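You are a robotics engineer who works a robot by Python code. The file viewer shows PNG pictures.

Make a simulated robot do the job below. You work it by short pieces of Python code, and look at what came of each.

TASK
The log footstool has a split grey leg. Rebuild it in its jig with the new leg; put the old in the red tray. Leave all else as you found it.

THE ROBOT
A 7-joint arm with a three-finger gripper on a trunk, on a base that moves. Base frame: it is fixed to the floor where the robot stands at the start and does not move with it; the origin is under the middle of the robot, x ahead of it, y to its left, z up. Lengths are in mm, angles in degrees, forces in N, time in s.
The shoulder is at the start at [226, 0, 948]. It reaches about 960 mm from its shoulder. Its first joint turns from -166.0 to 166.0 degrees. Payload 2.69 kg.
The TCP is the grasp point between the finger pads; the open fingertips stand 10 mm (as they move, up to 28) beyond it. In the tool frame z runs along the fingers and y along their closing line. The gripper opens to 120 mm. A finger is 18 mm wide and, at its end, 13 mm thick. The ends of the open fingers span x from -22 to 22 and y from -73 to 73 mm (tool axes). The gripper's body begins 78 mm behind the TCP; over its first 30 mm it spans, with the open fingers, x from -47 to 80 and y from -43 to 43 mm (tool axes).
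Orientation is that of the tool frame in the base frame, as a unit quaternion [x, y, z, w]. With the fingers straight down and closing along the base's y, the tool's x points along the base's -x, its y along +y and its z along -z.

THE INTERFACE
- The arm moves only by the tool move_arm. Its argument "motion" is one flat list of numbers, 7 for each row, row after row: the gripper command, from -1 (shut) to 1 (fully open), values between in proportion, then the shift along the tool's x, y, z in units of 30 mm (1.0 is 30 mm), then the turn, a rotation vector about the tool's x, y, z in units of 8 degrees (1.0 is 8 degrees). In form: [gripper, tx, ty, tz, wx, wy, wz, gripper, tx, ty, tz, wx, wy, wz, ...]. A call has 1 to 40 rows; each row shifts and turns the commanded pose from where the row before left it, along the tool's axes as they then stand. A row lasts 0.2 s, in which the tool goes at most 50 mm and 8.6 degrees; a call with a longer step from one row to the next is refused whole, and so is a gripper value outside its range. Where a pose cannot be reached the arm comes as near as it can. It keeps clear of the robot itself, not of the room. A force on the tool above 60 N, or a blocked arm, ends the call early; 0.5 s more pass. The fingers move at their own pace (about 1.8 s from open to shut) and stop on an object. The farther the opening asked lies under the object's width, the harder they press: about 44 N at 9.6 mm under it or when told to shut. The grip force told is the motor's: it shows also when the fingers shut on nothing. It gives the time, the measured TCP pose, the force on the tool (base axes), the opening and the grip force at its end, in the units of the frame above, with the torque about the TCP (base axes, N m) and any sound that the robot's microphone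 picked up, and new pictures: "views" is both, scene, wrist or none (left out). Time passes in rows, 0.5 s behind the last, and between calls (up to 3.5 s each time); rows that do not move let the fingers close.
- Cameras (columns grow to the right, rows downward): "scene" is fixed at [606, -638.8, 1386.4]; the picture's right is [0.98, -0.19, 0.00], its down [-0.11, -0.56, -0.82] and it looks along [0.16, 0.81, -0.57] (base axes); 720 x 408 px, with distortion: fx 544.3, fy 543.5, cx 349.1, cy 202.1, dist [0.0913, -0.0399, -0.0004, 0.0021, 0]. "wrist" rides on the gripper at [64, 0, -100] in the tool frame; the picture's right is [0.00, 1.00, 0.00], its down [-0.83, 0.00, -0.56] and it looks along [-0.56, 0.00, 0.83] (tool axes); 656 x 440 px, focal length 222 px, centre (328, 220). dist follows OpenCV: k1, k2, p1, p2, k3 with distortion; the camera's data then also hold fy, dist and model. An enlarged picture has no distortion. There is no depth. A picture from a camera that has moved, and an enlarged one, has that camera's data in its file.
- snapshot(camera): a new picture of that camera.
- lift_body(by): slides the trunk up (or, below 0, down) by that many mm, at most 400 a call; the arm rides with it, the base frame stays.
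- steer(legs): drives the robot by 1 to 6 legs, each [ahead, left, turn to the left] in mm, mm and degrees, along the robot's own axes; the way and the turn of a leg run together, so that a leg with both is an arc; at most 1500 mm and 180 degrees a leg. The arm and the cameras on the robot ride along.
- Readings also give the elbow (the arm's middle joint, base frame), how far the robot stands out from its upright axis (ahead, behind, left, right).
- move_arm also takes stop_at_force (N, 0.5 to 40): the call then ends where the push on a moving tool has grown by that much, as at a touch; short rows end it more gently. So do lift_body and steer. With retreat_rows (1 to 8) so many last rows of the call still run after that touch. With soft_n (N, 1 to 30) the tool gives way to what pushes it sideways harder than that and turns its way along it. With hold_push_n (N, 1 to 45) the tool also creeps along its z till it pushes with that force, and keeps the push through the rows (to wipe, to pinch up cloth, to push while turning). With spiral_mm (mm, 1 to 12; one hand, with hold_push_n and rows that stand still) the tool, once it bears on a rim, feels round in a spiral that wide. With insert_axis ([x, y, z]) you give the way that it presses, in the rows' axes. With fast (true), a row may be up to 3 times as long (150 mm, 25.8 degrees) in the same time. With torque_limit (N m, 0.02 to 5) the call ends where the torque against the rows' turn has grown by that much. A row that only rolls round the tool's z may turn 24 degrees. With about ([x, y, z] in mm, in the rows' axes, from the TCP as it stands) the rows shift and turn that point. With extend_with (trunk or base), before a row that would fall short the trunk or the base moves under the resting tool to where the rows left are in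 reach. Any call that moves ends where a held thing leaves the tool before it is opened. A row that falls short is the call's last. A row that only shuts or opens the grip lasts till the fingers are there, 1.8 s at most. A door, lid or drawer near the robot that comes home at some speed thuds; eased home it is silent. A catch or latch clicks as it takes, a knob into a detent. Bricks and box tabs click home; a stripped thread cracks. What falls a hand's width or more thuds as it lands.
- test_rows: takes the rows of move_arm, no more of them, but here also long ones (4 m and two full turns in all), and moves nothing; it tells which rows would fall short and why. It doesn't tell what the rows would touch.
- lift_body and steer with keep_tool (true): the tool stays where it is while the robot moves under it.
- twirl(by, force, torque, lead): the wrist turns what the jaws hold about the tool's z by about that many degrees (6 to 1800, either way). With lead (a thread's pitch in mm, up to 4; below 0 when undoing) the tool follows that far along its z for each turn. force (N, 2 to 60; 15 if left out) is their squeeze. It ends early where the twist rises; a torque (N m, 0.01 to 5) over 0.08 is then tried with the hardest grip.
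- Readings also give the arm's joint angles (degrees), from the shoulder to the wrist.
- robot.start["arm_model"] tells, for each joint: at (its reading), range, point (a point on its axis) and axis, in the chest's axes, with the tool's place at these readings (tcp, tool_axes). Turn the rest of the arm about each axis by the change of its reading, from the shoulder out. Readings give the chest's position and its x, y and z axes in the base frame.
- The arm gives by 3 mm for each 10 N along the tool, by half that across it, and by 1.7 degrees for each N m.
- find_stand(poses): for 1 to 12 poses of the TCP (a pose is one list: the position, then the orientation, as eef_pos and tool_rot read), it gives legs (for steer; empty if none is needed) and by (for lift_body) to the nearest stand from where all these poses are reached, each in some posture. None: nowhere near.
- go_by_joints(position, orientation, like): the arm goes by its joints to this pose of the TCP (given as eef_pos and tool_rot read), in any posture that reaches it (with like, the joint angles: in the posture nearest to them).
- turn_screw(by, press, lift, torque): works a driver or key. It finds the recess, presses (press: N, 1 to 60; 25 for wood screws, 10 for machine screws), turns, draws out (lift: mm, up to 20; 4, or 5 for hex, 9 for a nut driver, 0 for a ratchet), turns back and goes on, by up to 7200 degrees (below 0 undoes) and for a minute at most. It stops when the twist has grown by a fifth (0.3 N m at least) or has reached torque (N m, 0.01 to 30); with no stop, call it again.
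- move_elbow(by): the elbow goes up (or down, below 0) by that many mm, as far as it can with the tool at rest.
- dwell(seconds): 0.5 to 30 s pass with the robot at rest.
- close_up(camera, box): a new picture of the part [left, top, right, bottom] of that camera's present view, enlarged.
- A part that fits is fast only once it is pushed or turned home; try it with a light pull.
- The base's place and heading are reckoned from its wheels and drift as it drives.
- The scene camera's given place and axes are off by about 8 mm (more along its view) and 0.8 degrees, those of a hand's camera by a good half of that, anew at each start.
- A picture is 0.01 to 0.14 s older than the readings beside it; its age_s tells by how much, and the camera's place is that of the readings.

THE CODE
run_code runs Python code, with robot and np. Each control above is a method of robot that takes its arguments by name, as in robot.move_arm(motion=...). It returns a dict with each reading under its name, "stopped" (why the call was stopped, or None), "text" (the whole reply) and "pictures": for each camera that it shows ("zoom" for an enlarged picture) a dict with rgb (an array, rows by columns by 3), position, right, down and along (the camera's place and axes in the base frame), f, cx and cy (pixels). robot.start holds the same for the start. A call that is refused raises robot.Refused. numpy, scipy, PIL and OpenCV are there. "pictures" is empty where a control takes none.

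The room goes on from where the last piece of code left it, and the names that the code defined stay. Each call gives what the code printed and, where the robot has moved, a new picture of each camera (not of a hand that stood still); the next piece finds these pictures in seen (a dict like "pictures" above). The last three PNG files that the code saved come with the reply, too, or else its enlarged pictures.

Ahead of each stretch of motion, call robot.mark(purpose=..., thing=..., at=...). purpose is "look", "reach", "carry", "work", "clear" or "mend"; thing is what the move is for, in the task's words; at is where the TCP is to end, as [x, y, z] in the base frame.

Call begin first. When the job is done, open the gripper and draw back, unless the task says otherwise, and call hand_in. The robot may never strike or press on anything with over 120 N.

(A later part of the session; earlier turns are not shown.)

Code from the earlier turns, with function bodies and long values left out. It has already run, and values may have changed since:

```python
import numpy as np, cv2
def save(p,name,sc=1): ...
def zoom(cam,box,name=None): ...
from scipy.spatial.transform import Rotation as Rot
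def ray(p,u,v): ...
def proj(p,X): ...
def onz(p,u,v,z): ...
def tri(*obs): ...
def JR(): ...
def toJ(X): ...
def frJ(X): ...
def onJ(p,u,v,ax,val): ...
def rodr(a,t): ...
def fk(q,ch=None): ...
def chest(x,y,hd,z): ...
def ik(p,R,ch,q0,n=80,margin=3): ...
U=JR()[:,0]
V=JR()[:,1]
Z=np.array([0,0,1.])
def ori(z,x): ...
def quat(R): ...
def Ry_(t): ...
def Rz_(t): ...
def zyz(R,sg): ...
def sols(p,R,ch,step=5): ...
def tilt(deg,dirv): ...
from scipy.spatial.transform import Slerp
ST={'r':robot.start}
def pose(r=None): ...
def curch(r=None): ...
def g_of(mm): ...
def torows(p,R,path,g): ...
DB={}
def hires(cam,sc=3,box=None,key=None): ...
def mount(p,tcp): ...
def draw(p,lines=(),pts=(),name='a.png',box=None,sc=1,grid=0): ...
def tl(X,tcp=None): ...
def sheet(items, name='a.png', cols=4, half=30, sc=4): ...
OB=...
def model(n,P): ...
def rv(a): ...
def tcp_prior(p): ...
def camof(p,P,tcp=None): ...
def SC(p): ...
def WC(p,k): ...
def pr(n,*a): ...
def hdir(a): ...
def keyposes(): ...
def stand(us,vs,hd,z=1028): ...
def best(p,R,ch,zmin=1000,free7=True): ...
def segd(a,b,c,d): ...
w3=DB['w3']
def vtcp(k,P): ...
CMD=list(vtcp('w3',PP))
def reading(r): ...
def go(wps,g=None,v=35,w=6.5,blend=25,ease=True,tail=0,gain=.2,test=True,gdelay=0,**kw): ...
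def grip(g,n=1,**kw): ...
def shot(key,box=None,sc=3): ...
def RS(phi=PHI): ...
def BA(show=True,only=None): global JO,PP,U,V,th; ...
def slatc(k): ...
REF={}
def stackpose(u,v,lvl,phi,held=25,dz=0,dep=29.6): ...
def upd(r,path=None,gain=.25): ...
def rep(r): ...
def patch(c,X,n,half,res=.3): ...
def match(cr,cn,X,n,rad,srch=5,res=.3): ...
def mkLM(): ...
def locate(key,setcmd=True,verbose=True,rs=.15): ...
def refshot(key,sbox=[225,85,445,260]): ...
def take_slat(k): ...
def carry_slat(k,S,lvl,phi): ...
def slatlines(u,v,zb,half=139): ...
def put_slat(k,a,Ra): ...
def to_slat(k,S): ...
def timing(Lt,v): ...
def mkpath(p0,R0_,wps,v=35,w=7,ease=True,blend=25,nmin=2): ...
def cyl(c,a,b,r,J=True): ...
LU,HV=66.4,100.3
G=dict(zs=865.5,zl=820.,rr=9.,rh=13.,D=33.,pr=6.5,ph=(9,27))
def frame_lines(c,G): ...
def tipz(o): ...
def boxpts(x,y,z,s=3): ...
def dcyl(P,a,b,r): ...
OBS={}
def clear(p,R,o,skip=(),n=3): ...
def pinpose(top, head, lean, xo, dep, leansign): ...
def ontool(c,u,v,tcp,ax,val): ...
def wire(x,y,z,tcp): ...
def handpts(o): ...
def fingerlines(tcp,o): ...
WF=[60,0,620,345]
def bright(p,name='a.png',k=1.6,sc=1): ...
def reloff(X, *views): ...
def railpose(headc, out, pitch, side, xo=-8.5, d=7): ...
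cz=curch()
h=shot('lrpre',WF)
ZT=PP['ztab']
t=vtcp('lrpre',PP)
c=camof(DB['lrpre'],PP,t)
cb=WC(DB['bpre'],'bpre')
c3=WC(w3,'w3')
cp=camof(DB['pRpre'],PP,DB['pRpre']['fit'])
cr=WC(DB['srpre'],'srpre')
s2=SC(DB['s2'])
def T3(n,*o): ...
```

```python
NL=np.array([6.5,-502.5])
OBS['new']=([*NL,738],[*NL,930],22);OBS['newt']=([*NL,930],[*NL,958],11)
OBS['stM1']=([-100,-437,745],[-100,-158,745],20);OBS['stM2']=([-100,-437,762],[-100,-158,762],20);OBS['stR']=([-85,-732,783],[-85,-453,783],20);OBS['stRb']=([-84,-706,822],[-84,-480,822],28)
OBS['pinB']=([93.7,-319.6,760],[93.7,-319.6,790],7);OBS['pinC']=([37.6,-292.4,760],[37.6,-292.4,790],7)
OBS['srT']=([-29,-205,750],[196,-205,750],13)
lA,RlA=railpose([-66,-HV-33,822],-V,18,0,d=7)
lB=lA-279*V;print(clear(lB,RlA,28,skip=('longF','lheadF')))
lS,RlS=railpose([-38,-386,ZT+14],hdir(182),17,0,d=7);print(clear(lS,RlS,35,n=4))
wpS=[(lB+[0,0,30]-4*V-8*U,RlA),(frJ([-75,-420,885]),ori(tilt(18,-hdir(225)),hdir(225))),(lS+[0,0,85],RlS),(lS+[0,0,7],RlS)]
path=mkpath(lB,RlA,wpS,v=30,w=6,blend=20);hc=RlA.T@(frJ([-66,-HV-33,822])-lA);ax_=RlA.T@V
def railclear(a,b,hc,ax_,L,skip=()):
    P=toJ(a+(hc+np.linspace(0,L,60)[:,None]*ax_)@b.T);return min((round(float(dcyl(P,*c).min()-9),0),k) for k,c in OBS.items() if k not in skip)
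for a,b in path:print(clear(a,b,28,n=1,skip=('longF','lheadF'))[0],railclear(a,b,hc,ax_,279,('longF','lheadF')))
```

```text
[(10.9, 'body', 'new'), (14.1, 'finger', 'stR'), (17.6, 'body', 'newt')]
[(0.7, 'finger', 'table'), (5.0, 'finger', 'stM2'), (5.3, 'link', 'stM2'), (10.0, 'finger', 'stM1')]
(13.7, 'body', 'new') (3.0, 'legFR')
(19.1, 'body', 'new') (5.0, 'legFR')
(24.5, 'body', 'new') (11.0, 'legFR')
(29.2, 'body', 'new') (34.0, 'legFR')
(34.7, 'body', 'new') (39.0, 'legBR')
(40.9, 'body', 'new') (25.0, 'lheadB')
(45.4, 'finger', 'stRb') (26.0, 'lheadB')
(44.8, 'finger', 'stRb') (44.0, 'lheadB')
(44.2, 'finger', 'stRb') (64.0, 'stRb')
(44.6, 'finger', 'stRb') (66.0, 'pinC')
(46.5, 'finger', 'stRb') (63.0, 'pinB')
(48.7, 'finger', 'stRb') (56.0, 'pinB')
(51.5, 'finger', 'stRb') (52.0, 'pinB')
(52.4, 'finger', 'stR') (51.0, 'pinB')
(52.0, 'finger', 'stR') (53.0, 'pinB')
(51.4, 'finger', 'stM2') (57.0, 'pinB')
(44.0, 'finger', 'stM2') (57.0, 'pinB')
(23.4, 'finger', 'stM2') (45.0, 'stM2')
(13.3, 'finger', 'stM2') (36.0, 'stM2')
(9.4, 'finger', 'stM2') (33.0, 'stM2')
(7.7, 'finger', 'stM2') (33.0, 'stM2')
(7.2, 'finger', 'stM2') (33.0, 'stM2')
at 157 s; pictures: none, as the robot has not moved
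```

```python
CMD[0]=t[0].copy()
robot.mark(purpose='reach',thing='front rail',at=lA.tolist())
lA=lA+[0,0,.8]
r=go([(lA-14*RlA[:,2]-1*V,RlA),(lA,RlA)],v=8,blend=4,stop_at_force=4,gain=0)
if not r['stopped']:
    r=grip(g_of(17),1);REF['lr']=(CMD[0].copy(),CMD[1].copy())
    h=shot('lrgrip',WF)
    if r['opening']>25:
        lB=lA-279*V
        robot.mark(purpose='work',thing='front rail',at=lB.tolist())
        r=go([(lB,RlA)],v=12,stop_at_force=12,gain=0)
        h=shot('lrout',WF);t=locate('lrout',False);save(h,'a.png');s=hires('scene',4,[280,200,480,400],'lroutS');save(s,'b.png',1.3)
```

```text
t 159.0  J [ -66.6 -150.3  840.6] FJ [ 0.3  0.  -0.1] T [0.0, 0.02, -0.01] open 35.1 gf 0.1 q [46, 102, -68, 94, 118, -100, -49] elbJ [-354. -395.  930.]
   read-cmd (J axes) [-0.6 -1.8 -1.3] rot [0.08, 0.2, -0.19]
t 160.0  J [ -66.7 -150.3  840.6] FJ [-0.5 -0.5 -0.6] T [0.0, 0.01, 0.01] open 26.7 gf 35.4 q [46, 102, -68, 94, 118, -100, -49] elbJ [-354. -395.  930.]
    ['mean force: [-0.2, 0.0, -0.17]']
t 171.7  J [ -66.8 -430.9  840.7] FJ [ 0.1 -0.   0.6] T [-0.05, 0.0, -0.03] open 26.7 gf 36.1 q [54, 105, -76, 58, 115, -111, -92] elbJ [-398. -414.  942.]
   read-cmd (J axes) [-0.8 -3.5 -1.2] rot [0.07, 0.19, -0.28]
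locate lrout J [ -67.9 -428.4  840.9] fit-cmd [-1.9 -1.  -1. ] rot [0.04, 0.1, -0.15] sd [0.65, 1.18, 0.93] bA(1.2) bD(1.1)
at 172 s; pictures: scene, wrist, a.png, b.png
```

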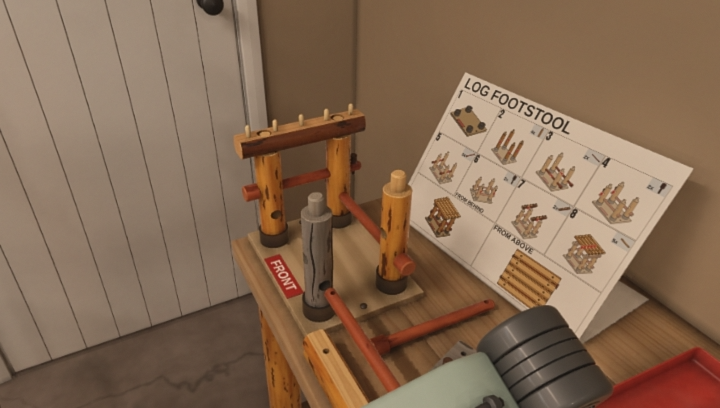

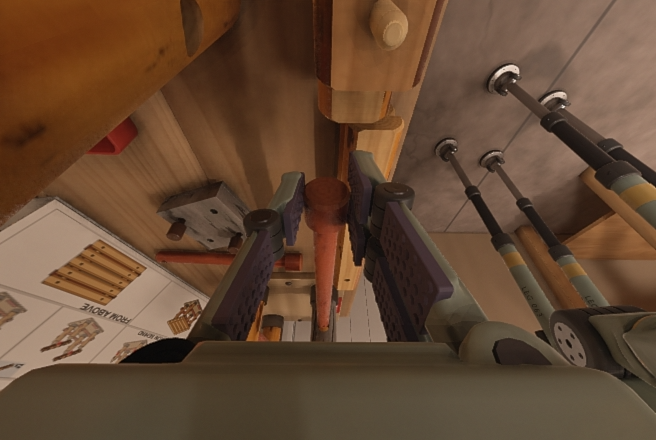

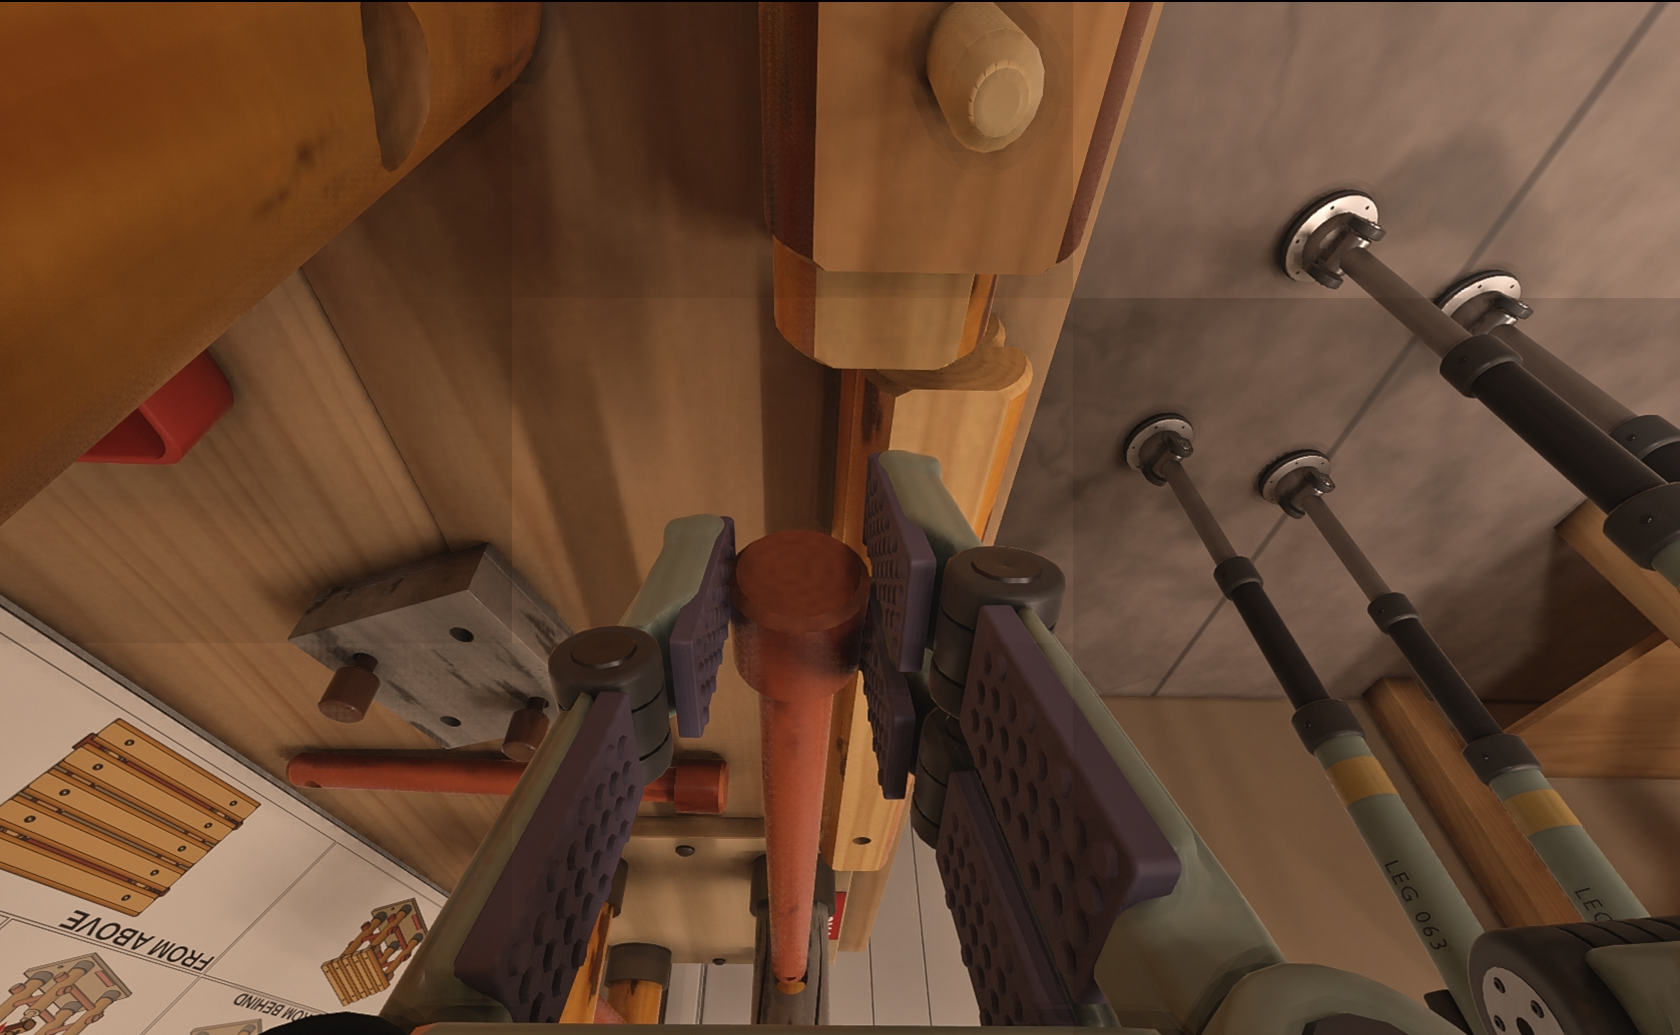

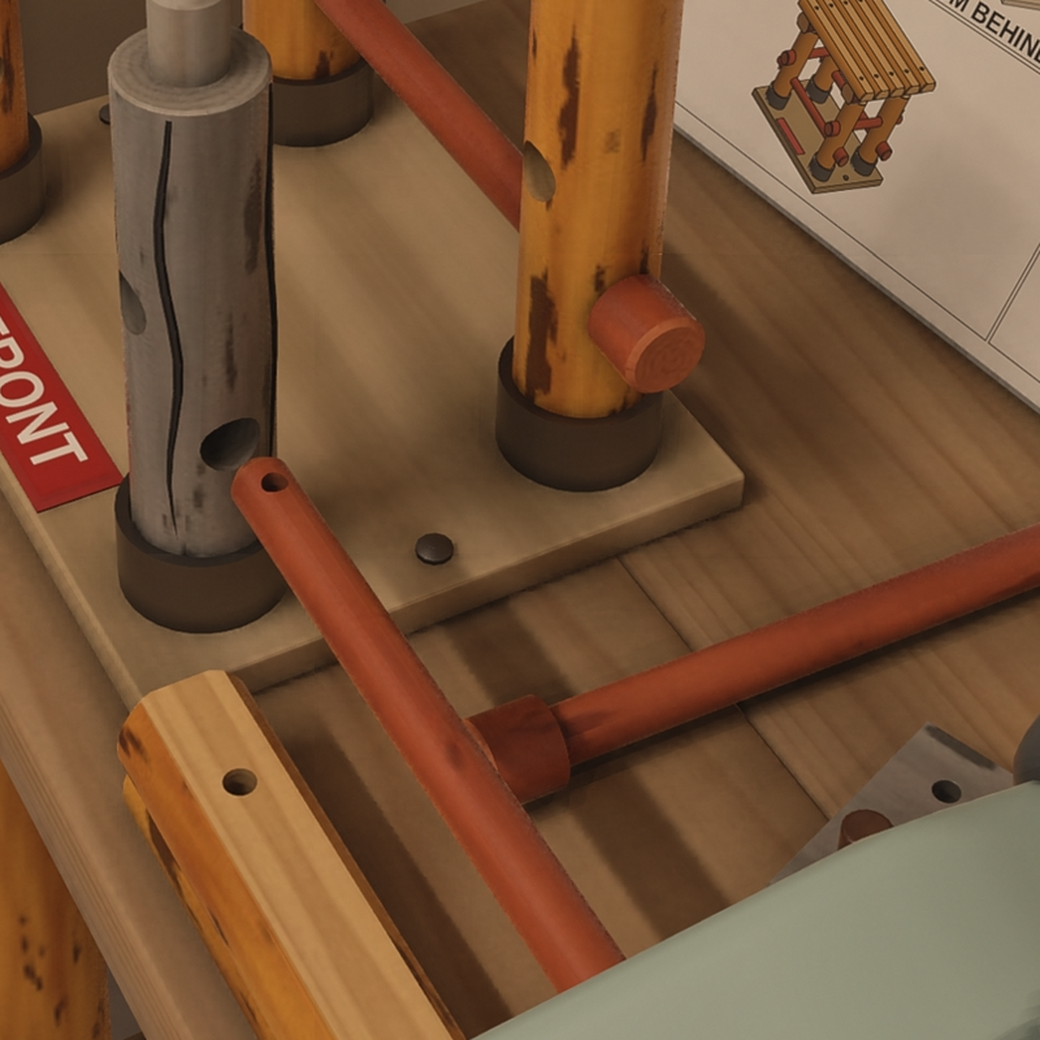

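```python
for k in('longF','lheadF'):OBS.pop(k,0)
lS,RlS=railpose([-37,-386,ZT+14],hdir(182),17,0,d=7)
wpS=[(lB+[0,0,30]-5*V-8*U,RlA),(frJ([-75,-420,885]),ori(tilt(18,-hdir(225)),hdir(225))),(lS+[0,0,85],RlS),(lS+[0,0,12],RlS)]
robot.mark(purpose='carry',thing='front rail',at=lS.tolist())
r=go(wpS,v=30,w=6,blend=20,gain=0)
if r:
    h=shot('lrhov',WF);save(h,'a.png');s=hires('scene',3,[380,290,640,408],'lrhovS');save(s,'b.png',1.5)
```

```text
t 176.4  J [ -52.6 -388.8  783. ] FJ [-1.4  0.2 -0.5] T [0.0, 0.02, 0.01] open 26.7 gf 35.8 q [67, 103, -77, 95, 100, -85, 12] elbJ [-469. -448.  927.]
   read-cmd (J axes) [-0.9 -2.3 -0.6] rot [0.03, -0.22, -0.09]
at 176 s; pictures: scene, wrist, a.png, b.png
```

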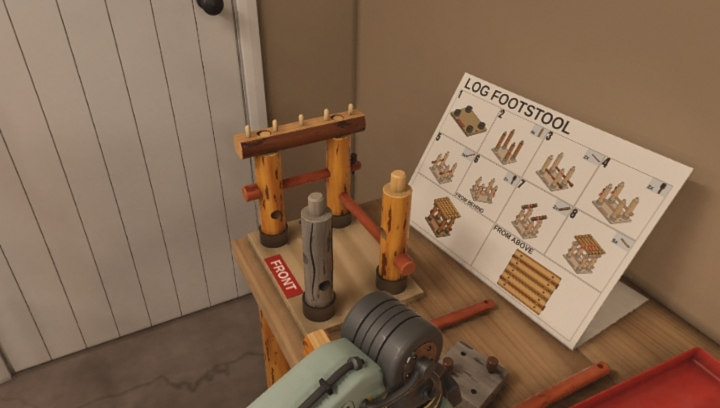

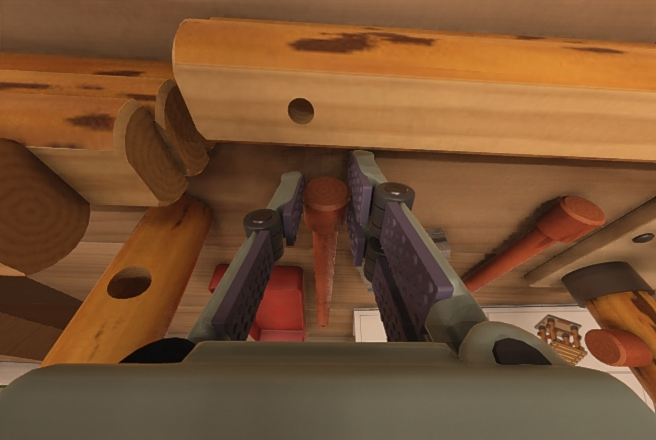

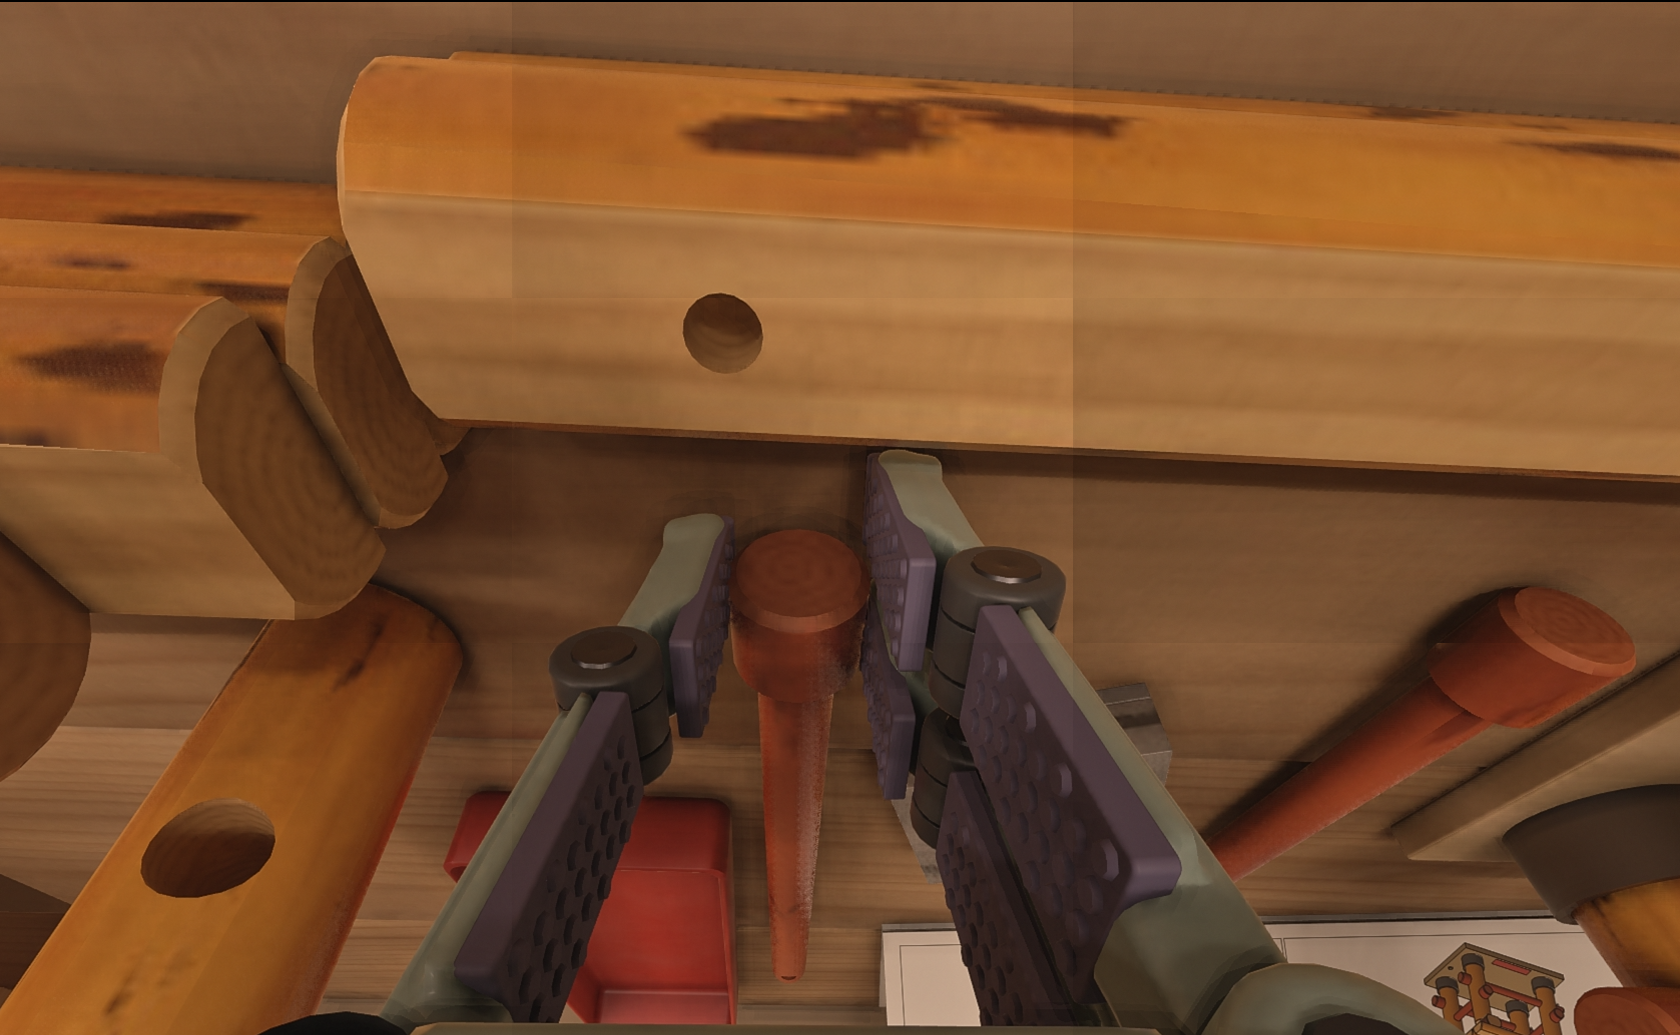

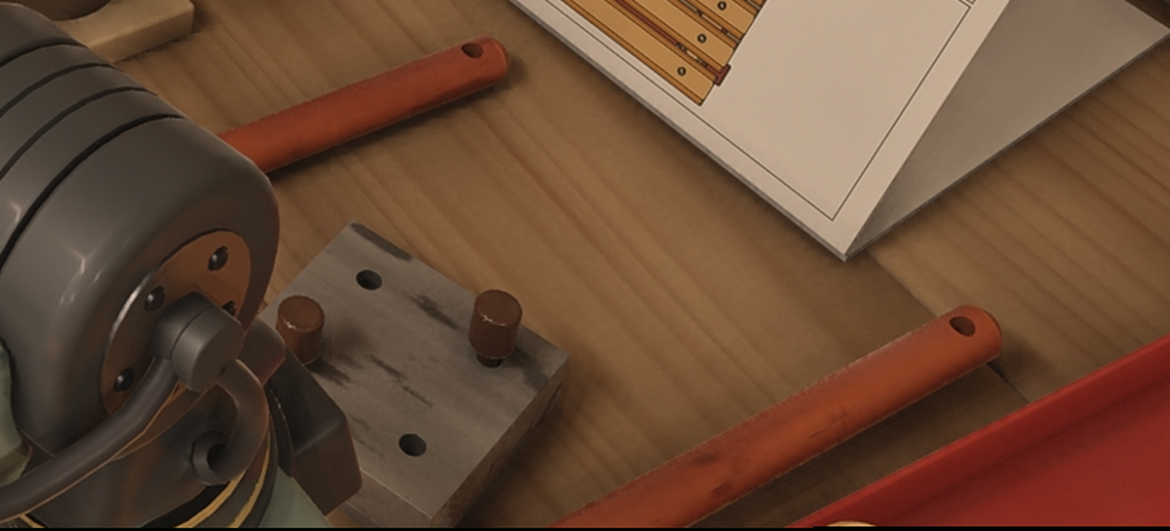

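```python
r=go([(lS-[0,0,5],RlS)],v=2.5,ease=False,stop_at_force=3,gain=0);print(lS[2],CMD[0][2])
if r['stopped']:
    REF['lrput']=(CMD[0].copy(),CMD[1].copy())
    robot.mark(purpose='clear',thing='front rail',at=(CMD[0]+[0,0,60]).tolist())
    grip(g_of(35),2);shot('lrput',WF);s=hires('scene',3,[380,290,640,408],'lrputS');save(s,'b.png',1.5)
def armclear(q,ch,keys=None):
    P,R,pts,axs=fk(q,ch);res=[]
    t=np.linspace(0,1,20)[:,None]
    for nm,S,rad in(('upper',pts[1]+t*(pts[3]-pts[1]),65),('elbow',pts[3]+np.linspace(-25,25,3)[:,None]*axs[3],70),('fore',pts[3]+t*(pts[5]-pts[3]),50),('wrist',pts[5]+np.linspace(-20,20,5)[:,None]*axs[5],52),('fl',pts[5]+t*100*R[:,2],40)):
        Sj=toJ(S)
        for k in(keys or OBS):res.append((round(float(dcyl(Sj,*OBS[k]).min()-rad)),nm,k))
    return min(res)
def traypose(ug,vg,beta,sig,xs,d=7):
    R=rodr(U,np.radians(-sig))@ori(tilt(beta,U),xs*U)
    return frJ([ug,vg,ZT+3+22])-R[:,2]*(27.3-d),R
ch=(np.r_[cz[0][:2],1028],cz[1])
for xs in(-1,1):
  for beta in(25,32,40):
    for sig in(0,12,22):
      for ug in(185,215):
        p,R=traypose(ug,-462,beta,sig,xs);s=sols(p,R,ch,4);s=s[(s[:,1]>0)&(s[:,2]<0)&(s[:,5]<0)&(s[:,9]>900)&(s[:,10]>5)]
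        if len(s)==0:print(xs,beta,sig,ug,None);continue
        a=[armclear(x[:7],ch,['new','newt'])[0] for x in s]
        print(xs,beta,sig,ug,'wrist',np.round(toJ(p-235*R[:,2])),'arm',min(a),max(a),'j4',round(s[0,3]),'j7',s[:,6].min().round(),s[:,6].max().round(),clear(p,R,44,n=2))
```

```text
t 178.2 STOP:stopped in row 6: the force on the tool changed by as much a J [ -52.1 -388.7  773.6] FJ [-0.3 -0.   1.1] T [-0.02, 0.05, 0.0] open 26.7 gf 36.4 q [67, 102, -78, 95, 99, -84, 12] elbJ [-472. -447.  923.]
   read-cmd (J axes) [-0.3 -2.1  0. ] rot [-0.2, -0.27, -0.07]
771.5724762617999 773.6
t 178.9  J [ -52.1 -388.7  773.8] FJ [-0.   0.6 -0.3] T [0.02, 0.0, 0.0] open 34.4 gf 0.2 q [67, 102, -78, 95, 99, -84, 12] elbJ [-472. -447.  923.]
    ['mean force: [-0.09, 0.07, 0.56]']
-1 25 0 185 wrist [  77. -462.  995.] arm 12 14 j4 22 j7 -30.0 -21.0 [(9.4, 'finger', 'table'), (27.1, 'body', 'new')]
-1 25 0 215 None
-1 25 12 185 wrist [  77. -414.  990.] arm 37 42 j4 42 j7 -28.0 -5.0 [(2.5, 'finger', 'table'), (38.8, 'body', 'new')]
-1 25 12 215 None
-1 25 22 185 wrist [  77. -375.  978.] arm 66 71 j4 50 j7 -15.0 7.0 [(-2.5, 'finger', 'table'), (32.7, 'link', 'table')]
-1 25 22 215 wrist [ 107. -375.  978.] arm 79 85 j4 34 j7 -27.0 -3.0 [(-2.5, 'finger', 'table'), (32.7, 'link', 'table')]
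-1 32 0 185 wrist [  50. -462.  980.] arm -17 -13 j4 42 j7 -29.0 -12.0 [(7.5, 'finger', 'table'), (12.0, 'body', 'new')]
-1 32 0 215 wrist [  80. -462.  980.] arm 7 9 j4 14 j7 -33.0 -27.0 [(7.5, 'finger', 'table'), (35.9, 'body', 'new')]
-1 32 12 185 wrist [  50. -417.  975.] arm 16 19 j4 53 j7 -14.0 1.0 [(0.6, 'finger', 'table'), (28.6, 'body', 'new')]
-1 32 12 215 wrist [  80. -417.  975.] arm 32 36 j4 39 j7 -29.0 -7.0 [(0.6, 'finger', 'table'), (34.9, 'link', 'table')]
-1 32 22 185 wrist [  50. -381.  964.] arm 45 51 j4 59 j7 -7.0 14.0 [(-4.4, 'finger', 'table'), (28.4, 'link', 'table')]
-1 32 22 215 wrist [  80. -381.  964.] arm 57 62 j4 47 j7 -16.0 6.0 [(-4.4, 'finger', 'table'), (28.4, 'link', 'table')]
-1 40 0 185 wrist [  21. -462.  959.] arm -39 -39 j4 54 j7 -27.0 -8.0 [(-9.4, 'body', 'new'), (5.1, 'body', 'newt')]
-1 40 0 215 wrist [  51. -462.  959.] arm -21 -17 j4 40 j7 -31.0 -15.0 [(5.6, 'finger', 'table'), (14.3, 'body', 'new')]
-1 40 12 185 wrist [  21. -421.  955.] arm -3 0 j4 62 j7 -7.0 7.0 [(-1.3, 'finger', 'table'), (17.3, 'body', 'new')]
-1 40 12 215 wrist [  51. -421.  955.] arm 6 9 j4 51 j7 -14.0 -1.0 [(-1.3, 'finger', 'table'), (29.4, 'link', 'table')]
-1 40 22 185 wrist [  21. -389.  945.] arm 26 32 j4 67 j7 -1.0 27.0 [(-6.1, 'finger', 'table'), (23.2, 'link', 'table')]
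-1 40 22 215 wrist [  51. -389.  945.] arm 32 38 j4 57 j7 -7.0 16.0 [(-6.1, 'finger', 'table'), (23.2, 'link', 'table')]
1 25 0 185 wrist [  77. -462.  995.] arm 12 14 j4 22 j7 150.0 159.0 [(9.4, 'finger', 'table'), (35.8, 'body', 'new')]
1 25 0 215 None
1 25 12 185 wrist [  77. -414.  990.] arm 37 39 j4 42 j7 152.0 167.0 [(7.9, 'finger', 'table'), (44.9, 'link', 'table')]
1 25 12 215 None
1 25 22 185 wrist [  77. -375.  978.] arm 66 66 j4 50 j7 165.0 166.0 [(2.5, 'finger', 'table'), (37.8, 'link', 'table')]
1 25 22 215 wrist [ 107. -375.  978.] arm 79 82 j4 34 j7 153.0 166.0 [(2.5, 'finger', 'table'), (37.8, 'link', 'table')]
1 32 0 185 wrist [  50. -462.  980.] arm -17 -13 j4 42 j7 151.0 167.0 [(7.5, 'finger', 'table'), (12.1, 'body', 'new')]
1 32 0 215 wrist [  80. -462.  980.] arm 7 9 j4 14 j7 147.0 153.0 [(7.5, 'finger', 'table'), (35.8, 'body', 'new')]
1 32 12 185 wrist [  50. -417.  975.] arm 16 16 j4 53 j7 166.0 166.0 [(7.3, 'finger', 'table'), (36.2, 'body', 'new')]
1 32 12 215 wrist [  80. -417.  975.] arm 32 35 j4 39 j7 151.0 167.0 [(7.3, 'finger', 'table'), (41.7, 'link', 'table')]
1 32 22 185 wrist [  50. -381.  964.] arm 50 51 j4 59 j7 -167.0 -166.0 [(2.0, 'finger', 'table'), (34.7, 'link', 'table')]
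1 32 22 215 wrist [  80. -381.  964.] arm 57 57 j4 47 j7 164.0 167.0 [(2.0, 'finger', 'table'), (34.7, 'link', 'table')]
1 40 0 185 wrist [  21. -462.  959.] arm -39 -39 j4 54 j7 153.0 166.0 [(-9.8, 'body', 'new'), (5.6, 'finger', 'table')]
1 40 0 215 wrist [  51. -462.  959.] arm -21 -17 j4 40 j7 149.0 165.0 [(5.6, 'finger', 'table'), (14.3, 'body', 'new')]
1 40 12 185 None
1 40 12 215 wrist [  51. -421.  955.] arm 6 6 j4 51 j7 166.0 166.0 [(6.9, 'finger', 'table'), (34.1, 'body', 'new')]
1 40 22 185 wrist [  21. -389.  945.] arm 29 32 j4 67 j7 -166.0 -153.0 [(1.6, 'finger', 'table'), (30.8, 'link', 'table')]
1 40 22 215 wrist [  51. -389.  945.] arm 38 38 j4 57 j7 -166.0 -164.0 [(1.6, 'finger', 'table'), (30.8, 'link', 'table')]
at 179 s; pictures: scene, wrist, b.png
```

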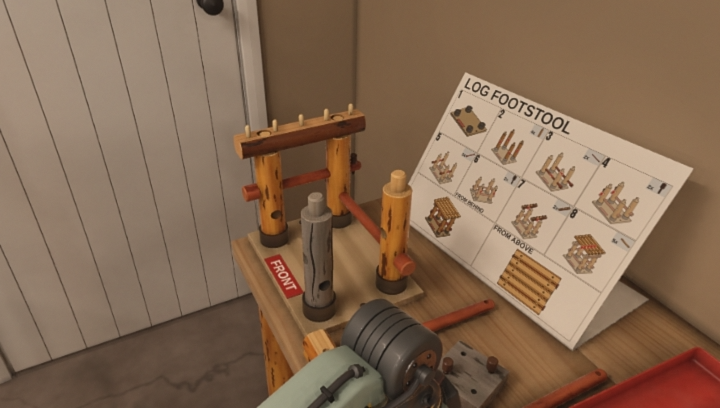

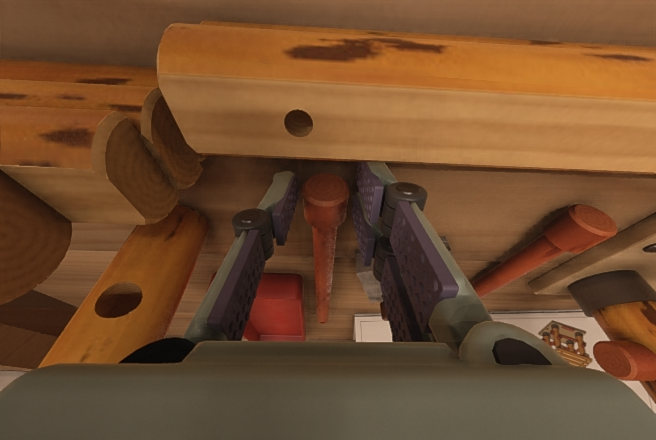

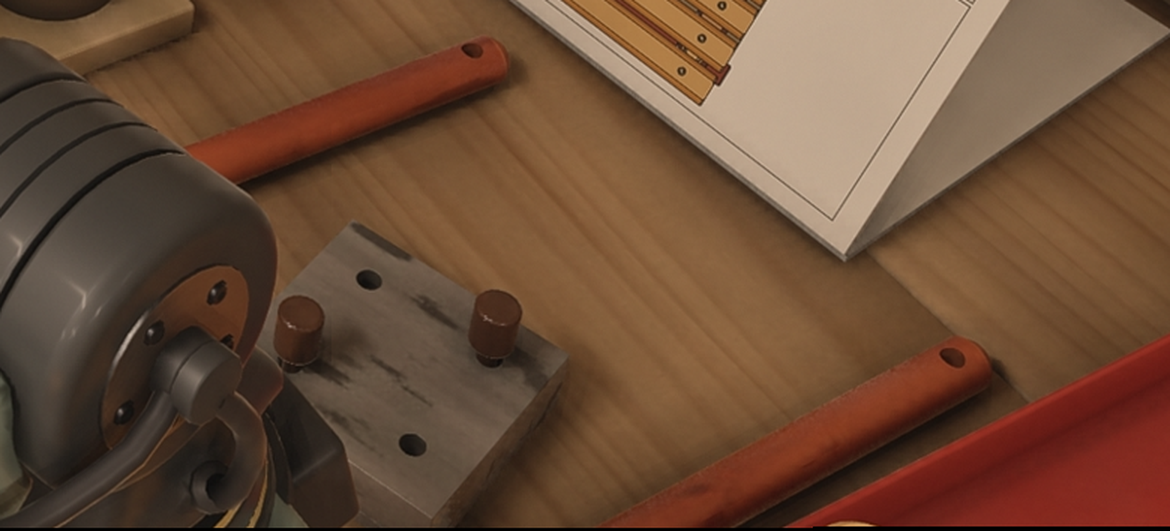

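```python
robot.mark(purpose='clear',thing='front rail',at=(CMD[0]+[0,0,186]).tolist())
r=robot.lift_body(by=186);rep(r);ST['r']=r;print(r['chest position']);CMD[0]=CMD[0]+[0,0,186];print((pose()[0]-CMD[0])@JR())
h=shot('mid',WF);locate('mid',False)
OBS['lrT']=([-48,-386,750],[243,-376,750],13)
def legpose(c,zg,alpha,hd,d=7):
    R=ori(tilt(alpha,-hdir(hd)),hdir(hd));return frJ([c[0],c[1],zg])-R[:,2]*(27.3-d),R
ch=curch()
for hd in(215,230,245):
    p,R=legpose((-LU,-HV),900,65,hd);s=best(p,R,ch,zmin=900,free7=False);s2_=best(p-50*R[:,2],R,ch,zmin=900,free7=False)
    print(hd,np.round(s[:7]),toJ(s[7:10]),s[10],s2_[10],clear(p,R,58,skip=('legFR',)))
gL,RgL=legpose((-LU,-HV),900,65,235);tT,RtT=traypose(187,-463,25,12,1)
foot=RgL.T@-Z;print(foot,RtT@foot@JR())
```

```text
t 181.7  J [ -51.9 -388.6  957.9] FJ [-0.2  0.1  0. ] T [0.0, 0.02, -0.04] open 34.4 gf 0.0 q [67, 102, -78, 95, 100, -84, 12] elbJ [-471. -447. 1105.]
[130.6, -165.6, 1023.9]
[-0.1 -2.1 -1.7]
locate mid J [ -51.7 -387.5  959. ] fit-cmd [ 0.  -1.  -0.6] rot [-0.03, -0.08, -0.05] sd [0.95, 0.93, 1.21] bA(0.0)
215 [  74.  115. -103.  139.   -3.   -8.  105.] [-512.3 -433.4 1166.7] 8.003746744857494 4.333613422176484 [(22.5, 'finger', 'tenFR'), (29.9, 'link', 'tenFR'), (63.4, 'body', 'tenFR')]
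230 [ 75. 101. -98. 129. 138. -18. -49.] [-519.2 -458.3 1085.3] 18.164108497751755 16.850620454927764 [(22.5, 'finger', 'tenFR'), (29.9, 'link', 'tenFR'), (63.4, 'body', 'tenFR')]
245 [ 71.  84. -89. 117. 133. -45. -54.] [-493.5 -458.5  984.5] 29.694515774205996 30.662617368218193 [(22.5, 'finger', 'tenFR'), (29.9, 'link', 'tenFR'), (63.4, 'body', 'tenFR')]
[0.9 0.  0.4] [ 1. -0. -0.]
at 182 s; pictures: scene, wrist, 719_zoom.png, 720_zoom.png, 721_zoom.png
```

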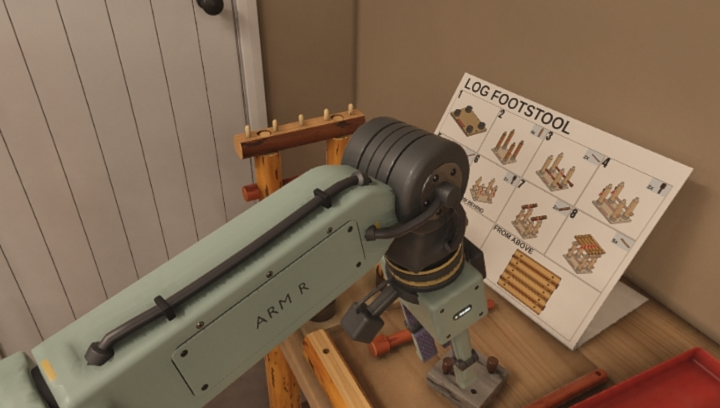

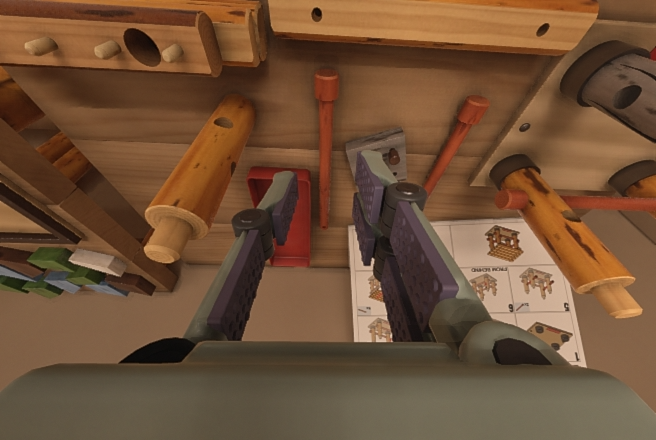

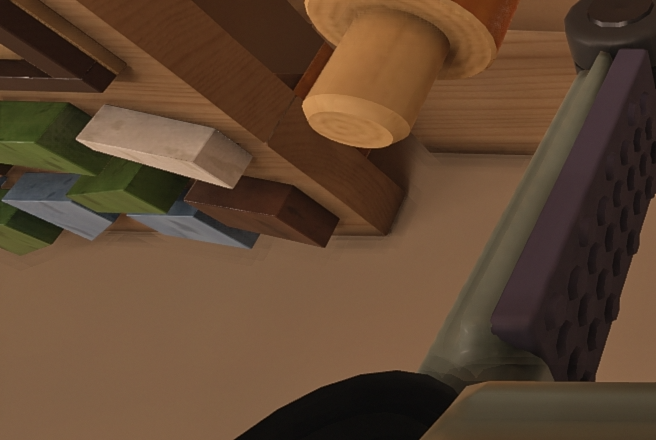

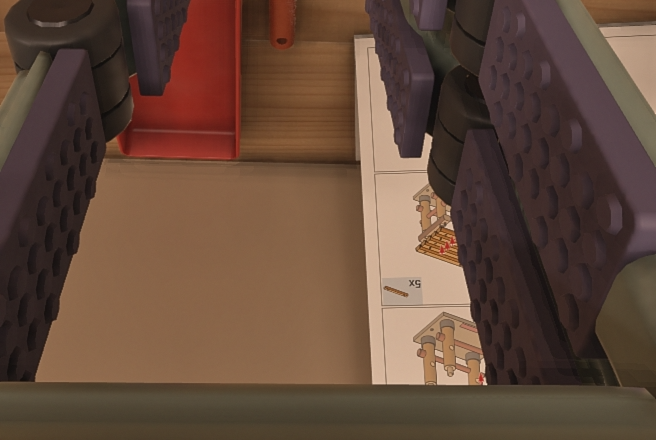

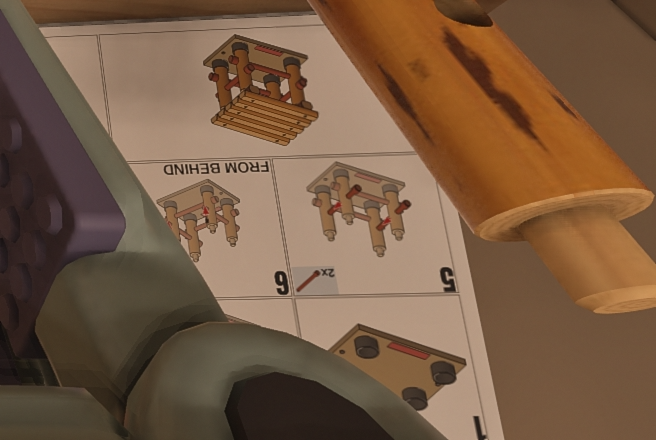

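```python
def simpath(path,ch,q0,skip=(),o=44,held=None,pr_=True):
    q=np.array(q0,float);out=[]
    for a,b in path:
        s=sols(a,b,ch,3)
        if len(s)==0:out.append(None);print('unreachable',toJ(a));continue
        cost=np.abs(s[:,:7]-q).max(1)+3*np.maximum(0,12-s[:,10]);x=s[cost.argmin()];jump=np.abs(x[:7]-q).max();q=x[:7]
        ks=[k for k in OBS if k not in skip];line=[np.round(toJ(a)).astype(int).tolist(),np.round(q).astype(int).tolist(),round(jump),clear(a,b,o,skip,1)[0],armclear(q,ch,ks)]
        if held is not None:
            P=toJ(a+held[0]@b.T);c_,n_=SHP;ds=((frJ(P)-c_)@n_)[P[:,1]>-345]
            line.append(min([(round(float(dcyl(P,*OBS[k]).min()-held[1])),k) for k in ks]+[(round(float(ds.min()-held[1])) if len(ds) else 999,'sheet')]));line.append(round(P[:,2].min()-held[1]-ZT))
        if pr_:print(*line)
    return q
gL,RgL=legpose((-LU,-HV),900,65,260);preL=gL-48*RgL[:,2]
wp0=[(preL-50*RgL[:,2]+[0,0,10],RgL),(preL,RgL)]
p0=mkpath(CMD[0],CMD[1],wp0,v=40,w=7,blend=30);q=simpath(p0,ch,ST['r']['joint angles'],o=60)
ctr=RgL.T@(frJ([-LU,-HV,900])-gL);legpts=ctr+np.linspace(-62,135,30)[:,None]*foot
Rmid=Slerp([0,1],Rot.from_matrix([RgL,RtT]))
wp1=[(gL+[0,0,70]-20*V,RgL),(frJ([10,-270,985]),Rmid(.4).as_matrix()),(frJ([120,-410,930]),Rmid(.9).as_matrix()),(tT+[0,0,70],RtT),(tT+[0,0,10],RtT)]
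p1_=mkpath(gL+[0,0,35],RgL,wp1,v=36,w=6.5,blend=30);print();q=simpath(p1_,ch,q,skip=('legFR','tenFR'),held=(legpts,22))
full=p0[::3]+[(preL,RgL),(gL,RgL),(gL+[0,0,35],RgL)]+p1_[::2]+[(tT,RtT)]
print(robot.test_rows(motion=torows(CMD[0],CMD[1],full,0))['text'])
```

```text
[-53, -382, 960] [67, 100, -76, 96, 99, -85, 12] 2 (66.4, 'finger', 'new') (153, 'fl', 'newt')
[-54, -373, 960] [68, 98, -74, 98, 100, -84, 8] 3 (76.3, 'finger', 'new') (156, 'fl', 'newt')
[-57, -359, 960] [69, 93, -71, 99, 100, -85, 4] 5 (91.7, 'finger', 'new') (160, 'fl', 'newt')
[-59, -345, 960] [69, 89, -67, 101, 100, -86, -1] 5 (107.7, 'finger', 'new') (163, 'fl', 'newt')
[-62, -331, 960] [69, 84, -64, 102, 100, -87, -6] 5 (119.6, 'link', 'new') (165, 'fl', 'newt')
[-64, -317, 960] [68, 79, -61, 102, 101, -88, -11] 5 (129.9, 'link', 'new') (166, 'fl', 'newt')
[-67, -304, 960] [66, 74, -58, 103, 101, -90, -15] 5 (127.2, 'finger', 'legFR') (166, 'fl', 'newt')
[-70, -290, 960] [64, 70, -54, 103, 102, -92, -20] 5 (114.4, 'finger', 'legFR') (166, 'fl', 'newt')
[-72, -276, 960] [62, 65, -50, 102, 103, -95, -25] 5 (102.9, 'finger', 'legFR') (166, 'fl', 'newt')
[-75, -262, 960] [58, 61, -46, 102, 103, -98, -29] 4 (92.9, 'finger', 'legFR') (159, 'wrist', 'newt')
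[-77, -248, 960] [56, 59, -44, 101, 105, -99, -34] 5 (84.4, 'finger', 'legFR') (146, 'wrist', 'newt')
[-80, -234, 960] [54, 56, -42, 100, 107, -101, -38] 5 (77.2, 'finger', 'legFR') (132, 'wrist', 'newt')
[-82, -221, 960] [51, 54, -40, 99, 109, -103, -43] 4 (69.5, 'finger', 'legFR') (118, 'wrist', 'newt')
[-84, -204, 956] [49, 53, -40, 98, 111, -102, -47] 4 (58.2, 'finger', 'legFR') (107, 'wrist', 'newt')
[-81, -184, 945] [48, 51, -41, 100, 110, -101, -48] 2 (39.0, 'finger', 'legFR') (105, 'wrist', 'newt')
[-79, -170, 935] [47, 49, -41, 101, 109, -101, -47] 2 (25.8, 'finger', 'legFR') (108, 'wrist', 'newt')
[-77, -163, 930] [47, 48, -42, 102, 108, -100, -47] 1 (21.0, 'finger', 'legFR') (110, 'wrist', 'newt')
[-77, -161, 929] [47, 48, -42, 102, 108, -100, -47] 0 (19.6, 'finger', 'legFR') (111, 'wrist', 'newt')

[-70, -124, 953] [44, 50, -42, 104, 107, -96, -42] 5 (74.8, 'finger', 'legBR') (144, 'wrist', 'newt') (8, 'sockFR') 49
[-68, -136, 970] [43, 53, -40, 102, 109, -98, -43] 3 (76.7, 'finger', 'legBR') (143, 'wrist', 'newt') (25, 'sockFR') 66
[-61, -152, 979] [41, 56, -38, 98, 109, -102, -47] 5 (76.5, 'finger', 'legBR') (139, 'wrist', 'newt') (37, 'sockFR') 75
[-52, -168, 980] [43, 62, -43, 92, 112, -102, -55] 8 (75.1, 'finger', 'legBR') (136, 'wrist', 'newt') (52, 'sockFR') 76
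[-42, -184, 981] [44, 68, -47, 87, 114, -103, -63] 8 (76.7, 'finger', 'legBR') (136, 'wrist', 'newt') (54, 'srT') 78
[-32, -200, 982] [45, 75, -54, 82, 118, -102, -73] 10 (80.5, 'finger', 'legBR') (140, 'wrist', 'newt') (57, 'srT') 81
[-23, -216, 982] [45, 81, -58, 77, 119, -103, -82] 9 (86.0, 'finger', 'legBR') (147, 'wrist', 'newt') (52, 'pinC') 85
[-13, -232, 983] [45, 88, -65, 73, 122, -102, -91] 10 (93.5, 'finger', 'legBR') (156, 'wrist', 'newt') (42, 'pinC') 90
[-3, -248, 984] [44, 92, -70, 68, 123, -102, -100] 9 (102.8, 'finger', 'legBR') (165, 'wrist', 'newt') (44, 'pinC') 95
[6, -263, 984] [43, 97, -74, 64, 124, -102, -109] 9 (113.4, 'finger', 'legBR') (167, 'fl', 'newt') (53, 'pinB') 101
[16, -278, 982] [42, 99, -77, 60, 122, -103, -117] 8 (123.3, 'finger', 'legBR') (165, 'fl', 'newt') (54, 'pinB') 105
[27, -292, 976] [40, 101, -80, 58, 120, -102, -124] 7 (130.8, 'body', 'newt') (162, 'fl', 'newt') (58, 'pinB') 107
[38, -305, 971] [38, 101, -80, 55, 115, -102, -130] 6 (131.2, 'body', 'newt') (158, 'fl', 'newt') (69, 'pinB') 110
[48, -319, 966] [37, 101, -80, 54, 110, -102, -136] 6 (124.0, 'link', 'new') (155, 'fl', 'newt') (83, 'pinB') 113
[59, -332, 960] [36, 101, -80, 53, 106, -100, -142] 6 (115.9, 'link', 'new') (151, 'fl', 'newt') (91, 'lrT') 116
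[70, -346, 955] [36, 101, -80, 52, 102, -98, -148] 6 (110.3, 'link', 'new') (146, 'fl', 'newt') (95, 'lrT') 119
[80, -360, 950] [36, 100, -80, 53, 98, -96, -153] 5 (102.9, 'link', 'new') (141, 'fl', 'newt') (101, 'lrT') 123
[91, -373, 944] [36, 100, -81, 53, 94, -93, -158] 5 (92.2, 'link', 'new') (135, 'fl', 'newt') (106, 'lrT') 126
[102, -387, 939] [36, 99, -81, 54, 90, -90, -163] 5 (83.7, 'link', 'new') (128, 'fl', 'newt') (93, 'new') 130
[112, -400, 934] [37, 99, -81, 55, 87, -87, -167] 4 (78.8, 'link', 'new') (120, 'fl', 'newt') (79, 'new') 133
[126, -415, 921] [37, 97, -82, 54, 84, -82, -172] 5 (78.8, 'link', 'new') (108, 'fl', 'newt') (70, 'new') 128
[144, -431, 897] [-15, 93, 79, 51, 106, 81, -48] 163 (73.3, 'body', 'new') (93, 'fl', 'newt') (68, 'new') 110
[163, -447, 872] [-12, 90, 77, 46, 111, 77, -49] 5 (69.0, 'body', 'new') (85, 'fl', 'newt') (73, 'new') 89
[176, -457, 842] [-10, 86, 74, 42, 115, 73, -50] 4 (63.6, 'finger', 'lrT') (71, 'wrist', 'newt') (75, 'lrT') 64
[178, -459, 817] [-9, 84, 75, 41, 116, 70, -50] 2 (43.3, 'finger', 'table') (53, 'wrist', 'newt') (61, 'lrT') 38
[178, -459, 801] [-9, 83, 75, 41, 117, 69, -51] 1 (27.2, 'finger', 'table') (44, 'wrist', 'newt') (54, 'lrT') 22
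[178, -459, 794] [-9, 83, 75, 41, 117, 69, -51] 1 (20.0, 'finger', 'table') (40, 'wrist', 'newt') (52, 'lrT') 15
[178, -459, 791] [-9, 82, 75, 41, 117, 68, -51] 0 (17.9, 'finger', 'table') (39, 'wrist', 'newt') (51, 'lrT') 13
would fall short: row 21, 22, 23, 24 (row 21: joint 7 at its end (1 is at the shoulder); short by 66.0 mm and 8.0 degrees; another posture of the arm reaches the last pose; with extend_with the robot looks for a place from which the rows are in reach)
at 182 s; pictures: scene, wrist
```

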